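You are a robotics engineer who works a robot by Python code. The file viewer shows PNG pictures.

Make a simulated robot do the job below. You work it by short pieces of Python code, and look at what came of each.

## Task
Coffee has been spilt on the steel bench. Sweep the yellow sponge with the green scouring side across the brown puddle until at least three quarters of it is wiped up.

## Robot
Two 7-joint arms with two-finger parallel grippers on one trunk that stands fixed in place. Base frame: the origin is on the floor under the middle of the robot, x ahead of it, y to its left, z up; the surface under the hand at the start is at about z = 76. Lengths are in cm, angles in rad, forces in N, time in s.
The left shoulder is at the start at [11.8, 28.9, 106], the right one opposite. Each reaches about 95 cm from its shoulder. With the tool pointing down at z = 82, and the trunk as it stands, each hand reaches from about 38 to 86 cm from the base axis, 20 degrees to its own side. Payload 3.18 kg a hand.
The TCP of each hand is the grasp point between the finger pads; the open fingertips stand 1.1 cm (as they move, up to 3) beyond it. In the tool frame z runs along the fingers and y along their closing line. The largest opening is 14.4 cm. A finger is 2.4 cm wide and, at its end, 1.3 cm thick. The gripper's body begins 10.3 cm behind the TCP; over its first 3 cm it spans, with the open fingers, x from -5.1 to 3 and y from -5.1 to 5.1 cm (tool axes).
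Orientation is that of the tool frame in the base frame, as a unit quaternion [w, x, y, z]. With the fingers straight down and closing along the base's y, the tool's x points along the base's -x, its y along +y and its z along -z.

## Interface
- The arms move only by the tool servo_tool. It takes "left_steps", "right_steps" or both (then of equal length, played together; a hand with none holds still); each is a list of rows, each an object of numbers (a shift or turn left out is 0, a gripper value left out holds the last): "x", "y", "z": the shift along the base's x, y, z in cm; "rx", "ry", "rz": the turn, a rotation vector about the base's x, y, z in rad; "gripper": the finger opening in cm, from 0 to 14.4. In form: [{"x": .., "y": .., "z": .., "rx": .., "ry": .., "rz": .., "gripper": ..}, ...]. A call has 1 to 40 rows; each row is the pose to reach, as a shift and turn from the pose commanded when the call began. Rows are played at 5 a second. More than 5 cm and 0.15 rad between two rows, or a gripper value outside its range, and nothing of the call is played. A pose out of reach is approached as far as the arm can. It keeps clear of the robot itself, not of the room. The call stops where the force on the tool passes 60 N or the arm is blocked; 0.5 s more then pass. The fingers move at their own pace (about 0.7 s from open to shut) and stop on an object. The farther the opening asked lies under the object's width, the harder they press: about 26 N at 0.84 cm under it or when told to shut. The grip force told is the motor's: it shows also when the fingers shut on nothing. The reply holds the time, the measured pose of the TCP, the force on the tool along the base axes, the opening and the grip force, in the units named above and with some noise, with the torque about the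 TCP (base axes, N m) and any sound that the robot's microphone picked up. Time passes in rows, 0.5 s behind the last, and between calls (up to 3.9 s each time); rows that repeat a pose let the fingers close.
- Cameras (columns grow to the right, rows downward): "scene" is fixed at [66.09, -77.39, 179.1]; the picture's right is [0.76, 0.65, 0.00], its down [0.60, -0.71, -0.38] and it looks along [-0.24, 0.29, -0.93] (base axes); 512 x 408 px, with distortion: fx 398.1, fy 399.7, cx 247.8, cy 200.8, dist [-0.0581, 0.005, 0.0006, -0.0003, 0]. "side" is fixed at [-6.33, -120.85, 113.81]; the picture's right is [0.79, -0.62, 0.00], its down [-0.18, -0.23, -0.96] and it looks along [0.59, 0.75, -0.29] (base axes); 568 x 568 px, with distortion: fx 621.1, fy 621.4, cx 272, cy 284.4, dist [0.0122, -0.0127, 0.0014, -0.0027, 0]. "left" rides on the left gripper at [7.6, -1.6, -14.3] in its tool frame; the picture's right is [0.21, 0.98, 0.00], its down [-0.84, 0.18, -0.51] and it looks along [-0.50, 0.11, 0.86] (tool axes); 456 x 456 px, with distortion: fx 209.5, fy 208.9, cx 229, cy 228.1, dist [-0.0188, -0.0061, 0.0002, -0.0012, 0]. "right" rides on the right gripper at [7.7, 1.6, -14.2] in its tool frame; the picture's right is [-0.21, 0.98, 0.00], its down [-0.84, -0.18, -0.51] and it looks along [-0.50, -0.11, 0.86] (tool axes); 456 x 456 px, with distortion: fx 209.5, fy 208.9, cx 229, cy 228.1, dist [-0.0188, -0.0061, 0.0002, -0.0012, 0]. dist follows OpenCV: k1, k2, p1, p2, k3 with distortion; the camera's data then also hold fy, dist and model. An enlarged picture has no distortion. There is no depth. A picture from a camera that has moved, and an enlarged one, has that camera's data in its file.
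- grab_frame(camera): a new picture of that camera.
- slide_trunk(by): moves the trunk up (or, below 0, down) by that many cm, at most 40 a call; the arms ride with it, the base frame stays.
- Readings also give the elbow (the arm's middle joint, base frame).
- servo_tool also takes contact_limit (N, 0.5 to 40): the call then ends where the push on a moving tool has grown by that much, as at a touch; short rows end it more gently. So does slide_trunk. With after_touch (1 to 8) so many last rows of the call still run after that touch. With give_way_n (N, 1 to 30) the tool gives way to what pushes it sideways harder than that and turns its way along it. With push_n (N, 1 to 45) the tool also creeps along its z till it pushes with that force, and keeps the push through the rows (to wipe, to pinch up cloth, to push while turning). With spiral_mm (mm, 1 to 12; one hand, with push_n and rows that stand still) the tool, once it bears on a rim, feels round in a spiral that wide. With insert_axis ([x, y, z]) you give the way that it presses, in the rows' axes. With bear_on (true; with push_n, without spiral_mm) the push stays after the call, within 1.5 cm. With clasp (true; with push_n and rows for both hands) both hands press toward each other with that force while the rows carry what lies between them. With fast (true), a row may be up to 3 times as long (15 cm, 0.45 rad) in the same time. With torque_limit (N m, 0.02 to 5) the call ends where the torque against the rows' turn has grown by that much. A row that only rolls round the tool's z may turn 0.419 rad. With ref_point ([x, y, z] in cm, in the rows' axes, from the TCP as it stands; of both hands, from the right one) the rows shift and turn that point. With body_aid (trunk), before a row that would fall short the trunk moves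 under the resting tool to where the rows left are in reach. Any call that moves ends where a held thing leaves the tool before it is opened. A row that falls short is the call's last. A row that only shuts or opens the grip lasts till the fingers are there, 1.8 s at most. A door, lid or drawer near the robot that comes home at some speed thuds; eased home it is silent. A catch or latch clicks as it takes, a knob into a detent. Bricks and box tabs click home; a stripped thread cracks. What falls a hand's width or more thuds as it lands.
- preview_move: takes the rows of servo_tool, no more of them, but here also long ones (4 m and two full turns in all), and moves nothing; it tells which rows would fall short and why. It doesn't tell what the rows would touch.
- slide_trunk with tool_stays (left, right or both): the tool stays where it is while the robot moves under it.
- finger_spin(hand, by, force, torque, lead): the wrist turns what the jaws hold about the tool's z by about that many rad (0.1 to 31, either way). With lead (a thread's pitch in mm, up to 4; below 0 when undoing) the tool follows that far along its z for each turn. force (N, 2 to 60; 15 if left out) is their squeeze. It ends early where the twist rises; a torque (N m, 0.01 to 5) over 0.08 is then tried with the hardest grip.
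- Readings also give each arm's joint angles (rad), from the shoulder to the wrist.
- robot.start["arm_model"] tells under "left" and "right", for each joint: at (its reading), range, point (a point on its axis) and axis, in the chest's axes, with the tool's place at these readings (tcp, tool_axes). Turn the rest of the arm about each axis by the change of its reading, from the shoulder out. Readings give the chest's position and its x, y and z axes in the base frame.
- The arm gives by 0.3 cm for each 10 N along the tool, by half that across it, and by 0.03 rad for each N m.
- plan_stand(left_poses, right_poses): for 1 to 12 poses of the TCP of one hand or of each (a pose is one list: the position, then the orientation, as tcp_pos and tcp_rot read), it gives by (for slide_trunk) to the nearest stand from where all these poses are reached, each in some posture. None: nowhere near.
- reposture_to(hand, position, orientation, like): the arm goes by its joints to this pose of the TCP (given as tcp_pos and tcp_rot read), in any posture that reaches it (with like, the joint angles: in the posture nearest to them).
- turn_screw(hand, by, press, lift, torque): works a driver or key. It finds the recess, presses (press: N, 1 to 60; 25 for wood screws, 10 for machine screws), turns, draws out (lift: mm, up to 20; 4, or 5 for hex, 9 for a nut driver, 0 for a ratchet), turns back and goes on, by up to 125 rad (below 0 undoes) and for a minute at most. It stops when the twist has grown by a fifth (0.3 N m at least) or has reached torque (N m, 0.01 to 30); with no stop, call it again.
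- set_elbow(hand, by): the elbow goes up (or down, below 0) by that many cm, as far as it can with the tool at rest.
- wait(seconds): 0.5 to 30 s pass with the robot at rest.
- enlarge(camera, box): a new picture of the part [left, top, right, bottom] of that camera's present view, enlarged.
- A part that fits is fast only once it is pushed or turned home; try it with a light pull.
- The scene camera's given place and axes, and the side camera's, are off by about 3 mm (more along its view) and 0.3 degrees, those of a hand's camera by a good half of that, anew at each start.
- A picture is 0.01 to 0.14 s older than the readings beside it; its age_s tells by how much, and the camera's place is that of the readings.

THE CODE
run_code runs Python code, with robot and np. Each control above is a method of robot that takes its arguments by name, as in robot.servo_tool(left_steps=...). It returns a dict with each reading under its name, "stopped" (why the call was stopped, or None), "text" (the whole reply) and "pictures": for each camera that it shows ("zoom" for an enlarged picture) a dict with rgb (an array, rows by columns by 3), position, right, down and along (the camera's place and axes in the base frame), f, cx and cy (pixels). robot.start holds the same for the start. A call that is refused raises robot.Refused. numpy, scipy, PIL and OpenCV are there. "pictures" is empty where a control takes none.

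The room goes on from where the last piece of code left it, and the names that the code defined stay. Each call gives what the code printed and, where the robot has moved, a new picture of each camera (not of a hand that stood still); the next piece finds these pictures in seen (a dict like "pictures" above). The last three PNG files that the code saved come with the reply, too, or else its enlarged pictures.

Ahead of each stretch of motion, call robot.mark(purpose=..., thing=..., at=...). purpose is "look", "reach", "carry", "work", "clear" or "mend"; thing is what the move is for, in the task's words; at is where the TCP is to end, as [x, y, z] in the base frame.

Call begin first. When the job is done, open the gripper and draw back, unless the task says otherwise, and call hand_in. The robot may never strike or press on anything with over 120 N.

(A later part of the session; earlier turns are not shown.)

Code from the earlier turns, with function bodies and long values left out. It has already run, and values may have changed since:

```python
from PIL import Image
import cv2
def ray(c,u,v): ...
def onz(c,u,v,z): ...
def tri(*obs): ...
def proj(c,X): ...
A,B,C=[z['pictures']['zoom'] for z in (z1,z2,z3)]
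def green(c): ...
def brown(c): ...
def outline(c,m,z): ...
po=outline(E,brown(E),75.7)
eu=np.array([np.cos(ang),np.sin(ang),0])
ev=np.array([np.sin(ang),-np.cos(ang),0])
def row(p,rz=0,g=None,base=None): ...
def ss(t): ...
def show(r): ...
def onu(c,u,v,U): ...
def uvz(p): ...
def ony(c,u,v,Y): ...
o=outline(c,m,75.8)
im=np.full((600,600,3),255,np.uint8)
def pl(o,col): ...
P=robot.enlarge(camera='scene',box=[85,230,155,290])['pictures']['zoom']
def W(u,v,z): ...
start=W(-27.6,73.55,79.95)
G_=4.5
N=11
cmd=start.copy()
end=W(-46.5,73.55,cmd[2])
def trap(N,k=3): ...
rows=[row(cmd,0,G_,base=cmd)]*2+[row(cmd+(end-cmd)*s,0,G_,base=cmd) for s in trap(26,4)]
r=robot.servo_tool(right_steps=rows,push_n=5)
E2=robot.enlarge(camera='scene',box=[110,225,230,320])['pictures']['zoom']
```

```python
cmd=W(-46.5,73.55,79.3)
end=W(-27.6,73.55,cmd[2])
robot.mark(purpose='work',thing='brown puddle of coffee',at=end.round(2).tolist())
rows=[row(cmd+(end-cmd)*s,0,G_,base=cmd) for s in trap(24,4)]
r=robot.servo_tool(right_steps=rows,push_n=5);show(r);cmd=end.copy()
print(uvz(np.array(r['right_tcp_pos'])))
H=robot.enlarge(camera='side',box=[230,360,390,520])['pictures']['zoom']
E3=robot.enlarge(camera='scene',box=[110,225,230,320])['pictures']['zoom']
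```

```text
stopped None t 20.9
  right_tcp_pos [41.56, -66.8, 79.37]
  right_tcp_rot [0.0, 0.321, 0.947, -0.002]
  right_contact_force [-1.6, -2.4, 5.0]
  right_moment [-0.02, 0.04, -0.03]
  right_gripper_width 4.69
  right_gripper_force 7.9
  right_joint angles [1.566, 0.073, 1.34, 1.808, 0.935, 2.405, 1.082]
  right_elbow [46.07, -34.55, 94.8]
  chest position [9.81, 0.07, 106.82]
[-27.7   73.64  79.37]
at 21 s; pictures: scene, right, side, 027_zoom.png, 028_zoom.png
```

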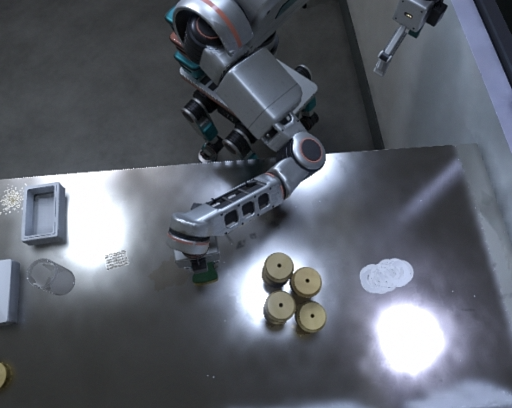

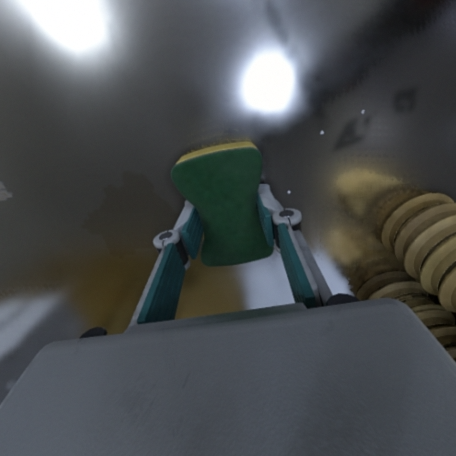

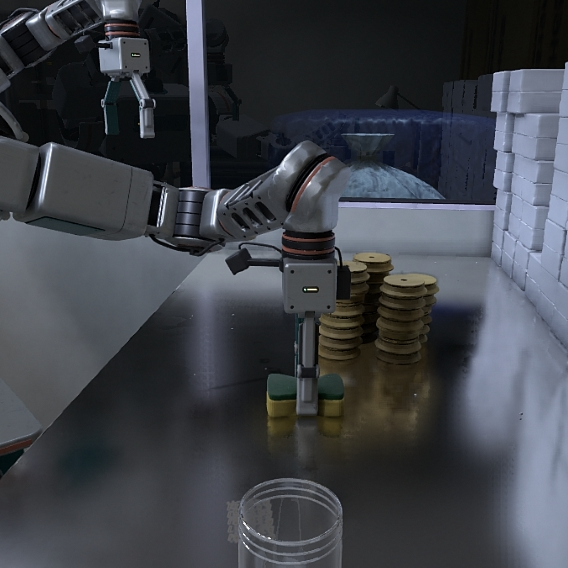

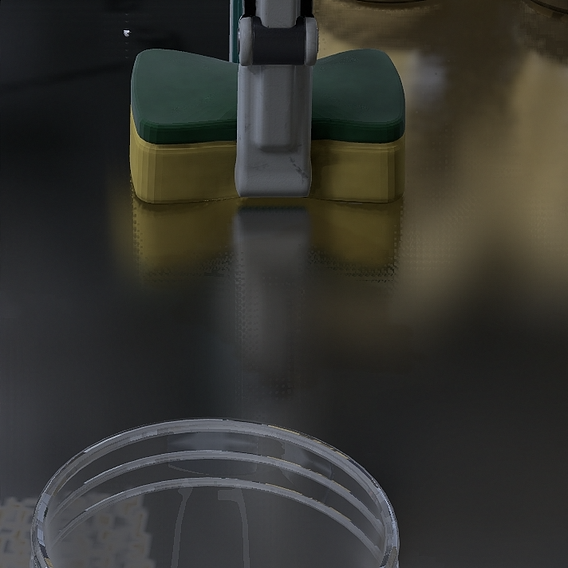

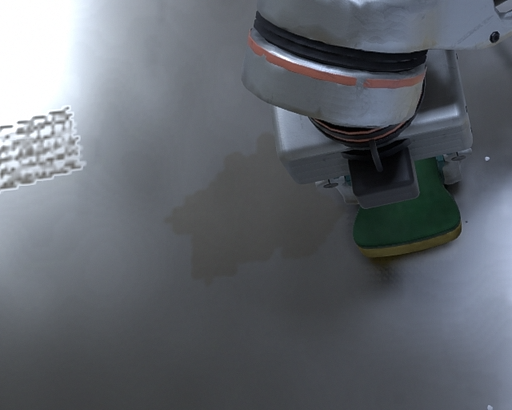

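```python
def rect(c,z=75.7):
    us=np.arange(-48,-26,0.05);vs=np.arange(65,83,0.05)
    U,V=np.meshgrid(us,vs)
    Pw=U.ravel()[:,None]*eu+V.ravel()[:,None]*ev+[0,0,z]
    uv=proj(c,Pw).reshape(*U.shape,2).astype(np.float32)
    return cv2.remap(c['rgb'],uv[...,0],uv[...,1],cv2.INTER_LINEAR),U,V
ims=[rect(c)[0] for c in (A,E2,E3)];_,U,V=rect(A)
mk=np.zeros(U.shape,np.uint8);cv2.fillPoly(mk,[np.stack([(po@eu+48)*20,(po@ev-65)*20],1).astype(np.int32)],1)
from scipy import ndimage as ni
sdist=ni.distance_transform_edt(1-mk)-ni.distance_transform_edt(mk)
for (u0,v0) in [(-39.5,72.3),(-38,70.9),(-37.3,77.1),(-39.8,77.7),(-40.6,76)]:
    near=(U-u0)**2+(V-v0)**2<1.0
    out=[]
    for im in ims:
        i=im[near&(sdist<-4)&(sdist>-12)].mean(0);o_=im[near&(sdist>8)&(sdist<16)].mean(0)
        out.append((i/o_).round(2).tolist())
    print((u0,v0),out)
ch=[np.clip((cv2.GaussianBlur(im.astype(np.float32),(0,0),2)[...,2]/(cv2.GaussianBlur(im.astype(np.float32),(0,0),2)[...,0]+1)-0.85)/0.4*255,0,255).astype(np.uint8) for im in ims]
Image.fromarray(np.vstack([np.hstack(ims),np.repeat(np.hstack(ch)[...,None],3,2)])).save('res.png')
```

```text
(-39.5, 72.3) [[0.54, 0.36, 0.21], [0.88, 0.85, 0.79], [0.89, 0.86, 0.82]]
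(-38, 70.9) [[0.7, 0.52, 0.37], [0.88, 0.85, 0.79], [0.89, 0.87, 0.82]]
(-37.3, 77.1) [[0.56, 0.35, 0.14], [1.04, 1.0, 0.92], [0.98, 0.96, 0.91]]
(-39.8, 77.7) [[0.55, 0.34, 0.13], [1.17, 1.12, 1.03], [0.97, 0.94, 0.89]]
(-40.6, 76) [[0.51, 0.31, 0.12], [0.98, 0.95, 0.9], [0.92, 0.89, 0.84]]
at 21 s; pictures: res.png
```

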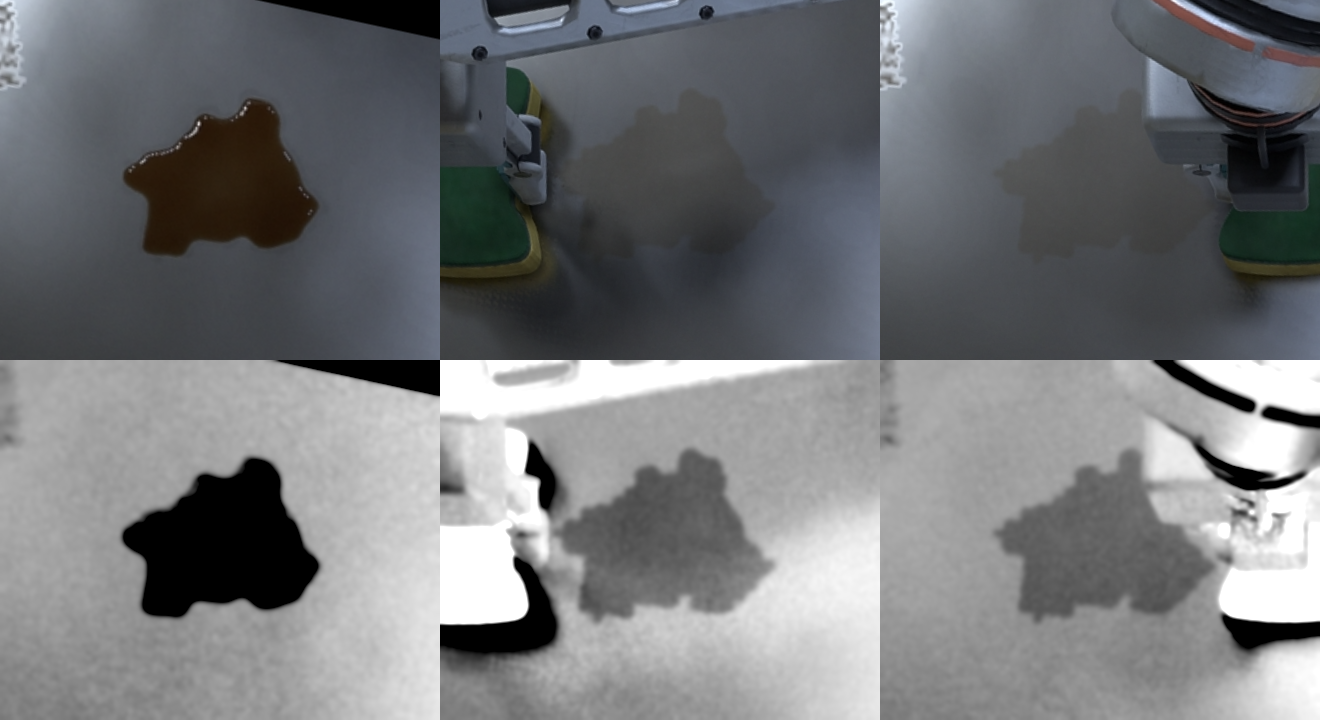

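```python
cmd=W(-27.6,73.55,79.25)
back=W(-33.4,90.35,79.62)
robot.mark(purpose='carry',thing='yellow sponge with the green scouring side',at=back.round(2).tolist())
N=12;rows=[]
for i in range(1,N+1):
    t=i/N
    s=ss(np.clip((t-0.1)/0.76,0,1))
    p=cmd+(back-cmd)*s; p[2]+=3.0*np.sin(np.pi*t) if i<N else 0
    rows.append(row(p,0,G_,base=cmd))
r=robot.servo_tool(right_steps=rows);show(r);cmd=back.copy()
print(uvz(np.array(r['right_tcp_pos'])))
H=robot.enlarge(camera='side',box=[380,350,520,490])['pictures']['zoom']
E4=robot.enlarge(camera='scene',box=[110,225,230,320])['pictures']['zoom']
def tint(c):
    im=rect(c)[0].astype(float);q=im[...,2]/im[...,0];ok=(U>-40.3)&(U<-36)&(V<75)
    return round(float(q[ok&(sdist<-4)&(sdist>-14)].mean()/q[ok&(sdist>9)&(sdist<20)].mean()),3)
print([tint(c) for c in (A,E2,E3,E4)])
```

```text
stopped None t 23.6
  right_tcp_pos [51.38, -81.54, 79.67]
  right_tcp_rot [0.001, 0.32, 0.948, -0.001]
  right_contact_force [0.5, 0.3, 2.1]
  right_moment [-0.02, -0.05, 0.0]
  right_gripper_width 4.69
  right_gripper_force 6.7
  right_joint angles [1.552, 0.567, 1.1, 0.885, 1.372, 2.344, 1.644]
  right_elbow [39.73, -50.83, 97.58]
  chest position [9.81, 0.07, 106.83]
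[-33.41  90.4   79.67]
code14:16: RuntimeWarning: invalid value encountered in divide
  im=rect(c)[0].astype(float);q=im[...,2]/im[...,0];ok=(U>-40.3)&(U<-36)&(V<75)
code14:16: RuntimeWarning: divide by zero encountered in divide
  im=rect(c)[0].astype(float);q=im[...,2]/im[...,0];ok=(U>-40.3)&(U<-36)&(V<75)
[0.315, 0.895, 0.914, 0.928]
at 24 s; pictures: scene, right, side, 031_zoom.png, 032_zoom.png
```

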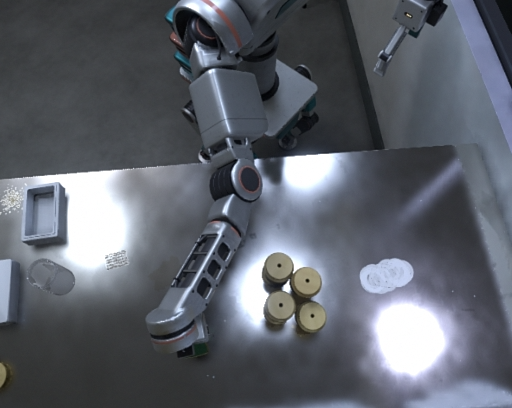

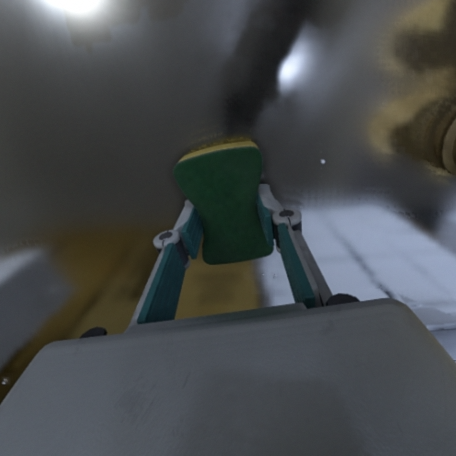

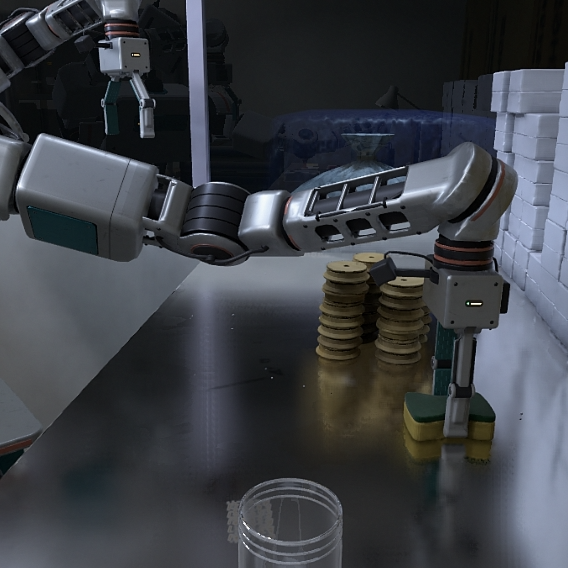

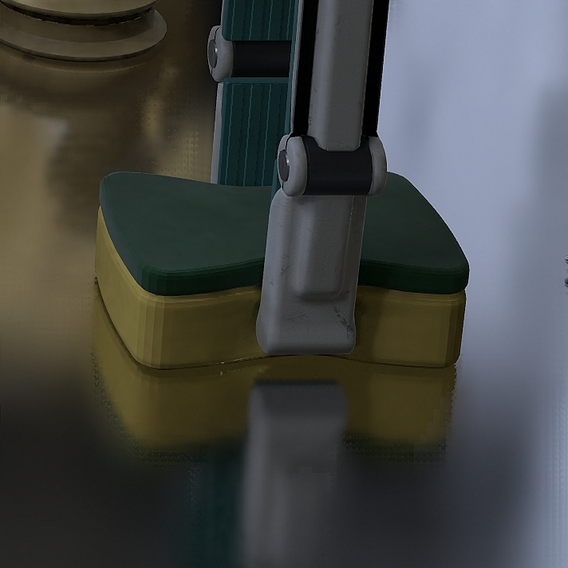

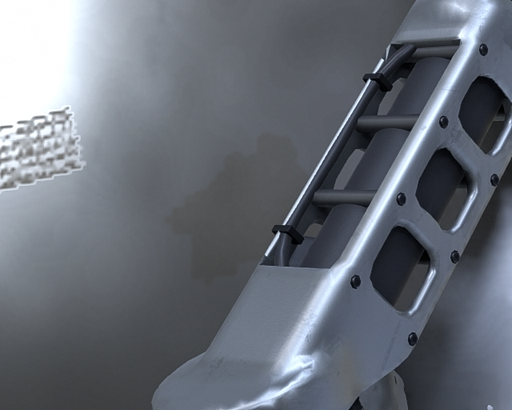

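```python
up=W(-33.4,84.5,95)
robot.mark(purpose='clear',thing='yellow sponge with the green scouring side',at=up.round(2).tolist())
rows=[row(cmd,0,9.5,base=cmd)]
N=8
for i in range(1,N+1):
    t=i/N
    p=cmd+(up-cmd)*ss(np.clip((t-0.3)/0.7,0,1)); p[2]=cmd[2]+(up[2]-cmd[2])*ss(t)
    rows.append(row(p,0,9.5+(14.4-9.5)*t,base=cmd))
r=robot.servo_tool(right_steps=rows);show(r);cmd=up.copy()
H=robot.enlarge(camera='side',box=[250,300,520,520])['pictures']['zoom']
Z=robot.enlarge(camera='right',box=[100,80,320,300])['pictures']['zoom']
```

```text
stopped None t 26.6
  right_tcp_pos [46.81, -78.17, 94.91]
  right_tcp_rot [0.002, 0.32, 0.947, 0.0]
  right_contact_force [-0.4, -0.3, 0.8]
  right_moment [0.01, 0.04, 0.01]
  right_gripper_width 14.35
  right_gripper_force 0.0
  right_joint angles [1.957, 0.421, 1.19, 1.161, 0.707, 2.48, 1.253]
  right_elbow [43.68, -46.68, 109.05]
  chest position [9.83, 0.04, 106.81]
at 27 s; pictures: scene, right, side, 035_zoom.png, 036_zoom.png
```

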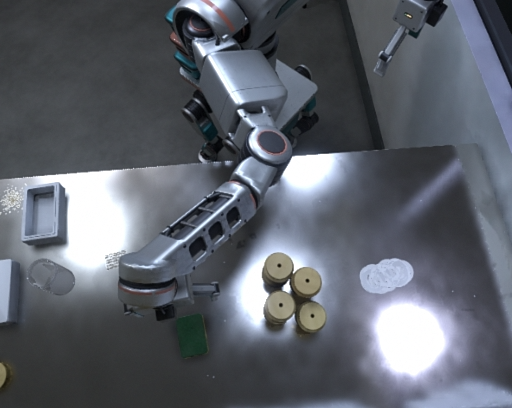

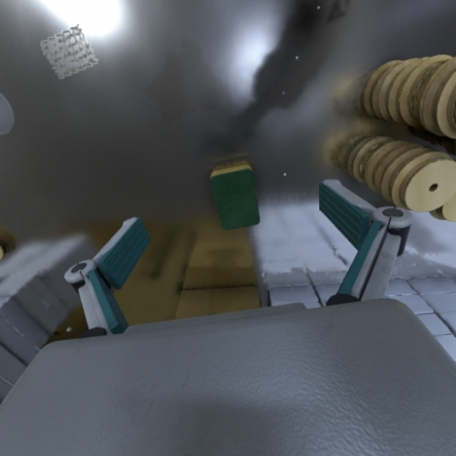

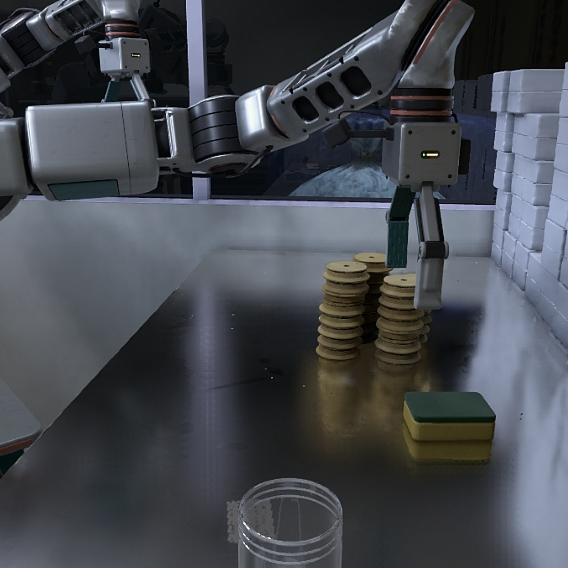

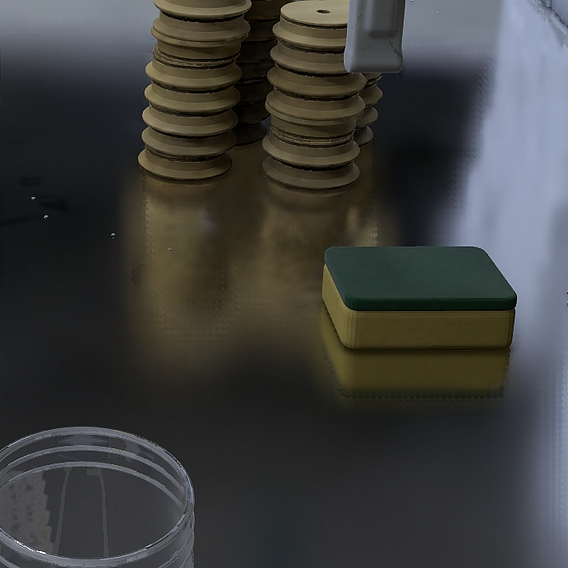

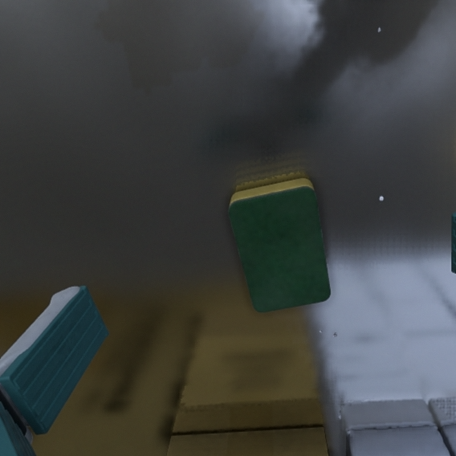

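Request:
hand_in()

```text
Handed in.
```

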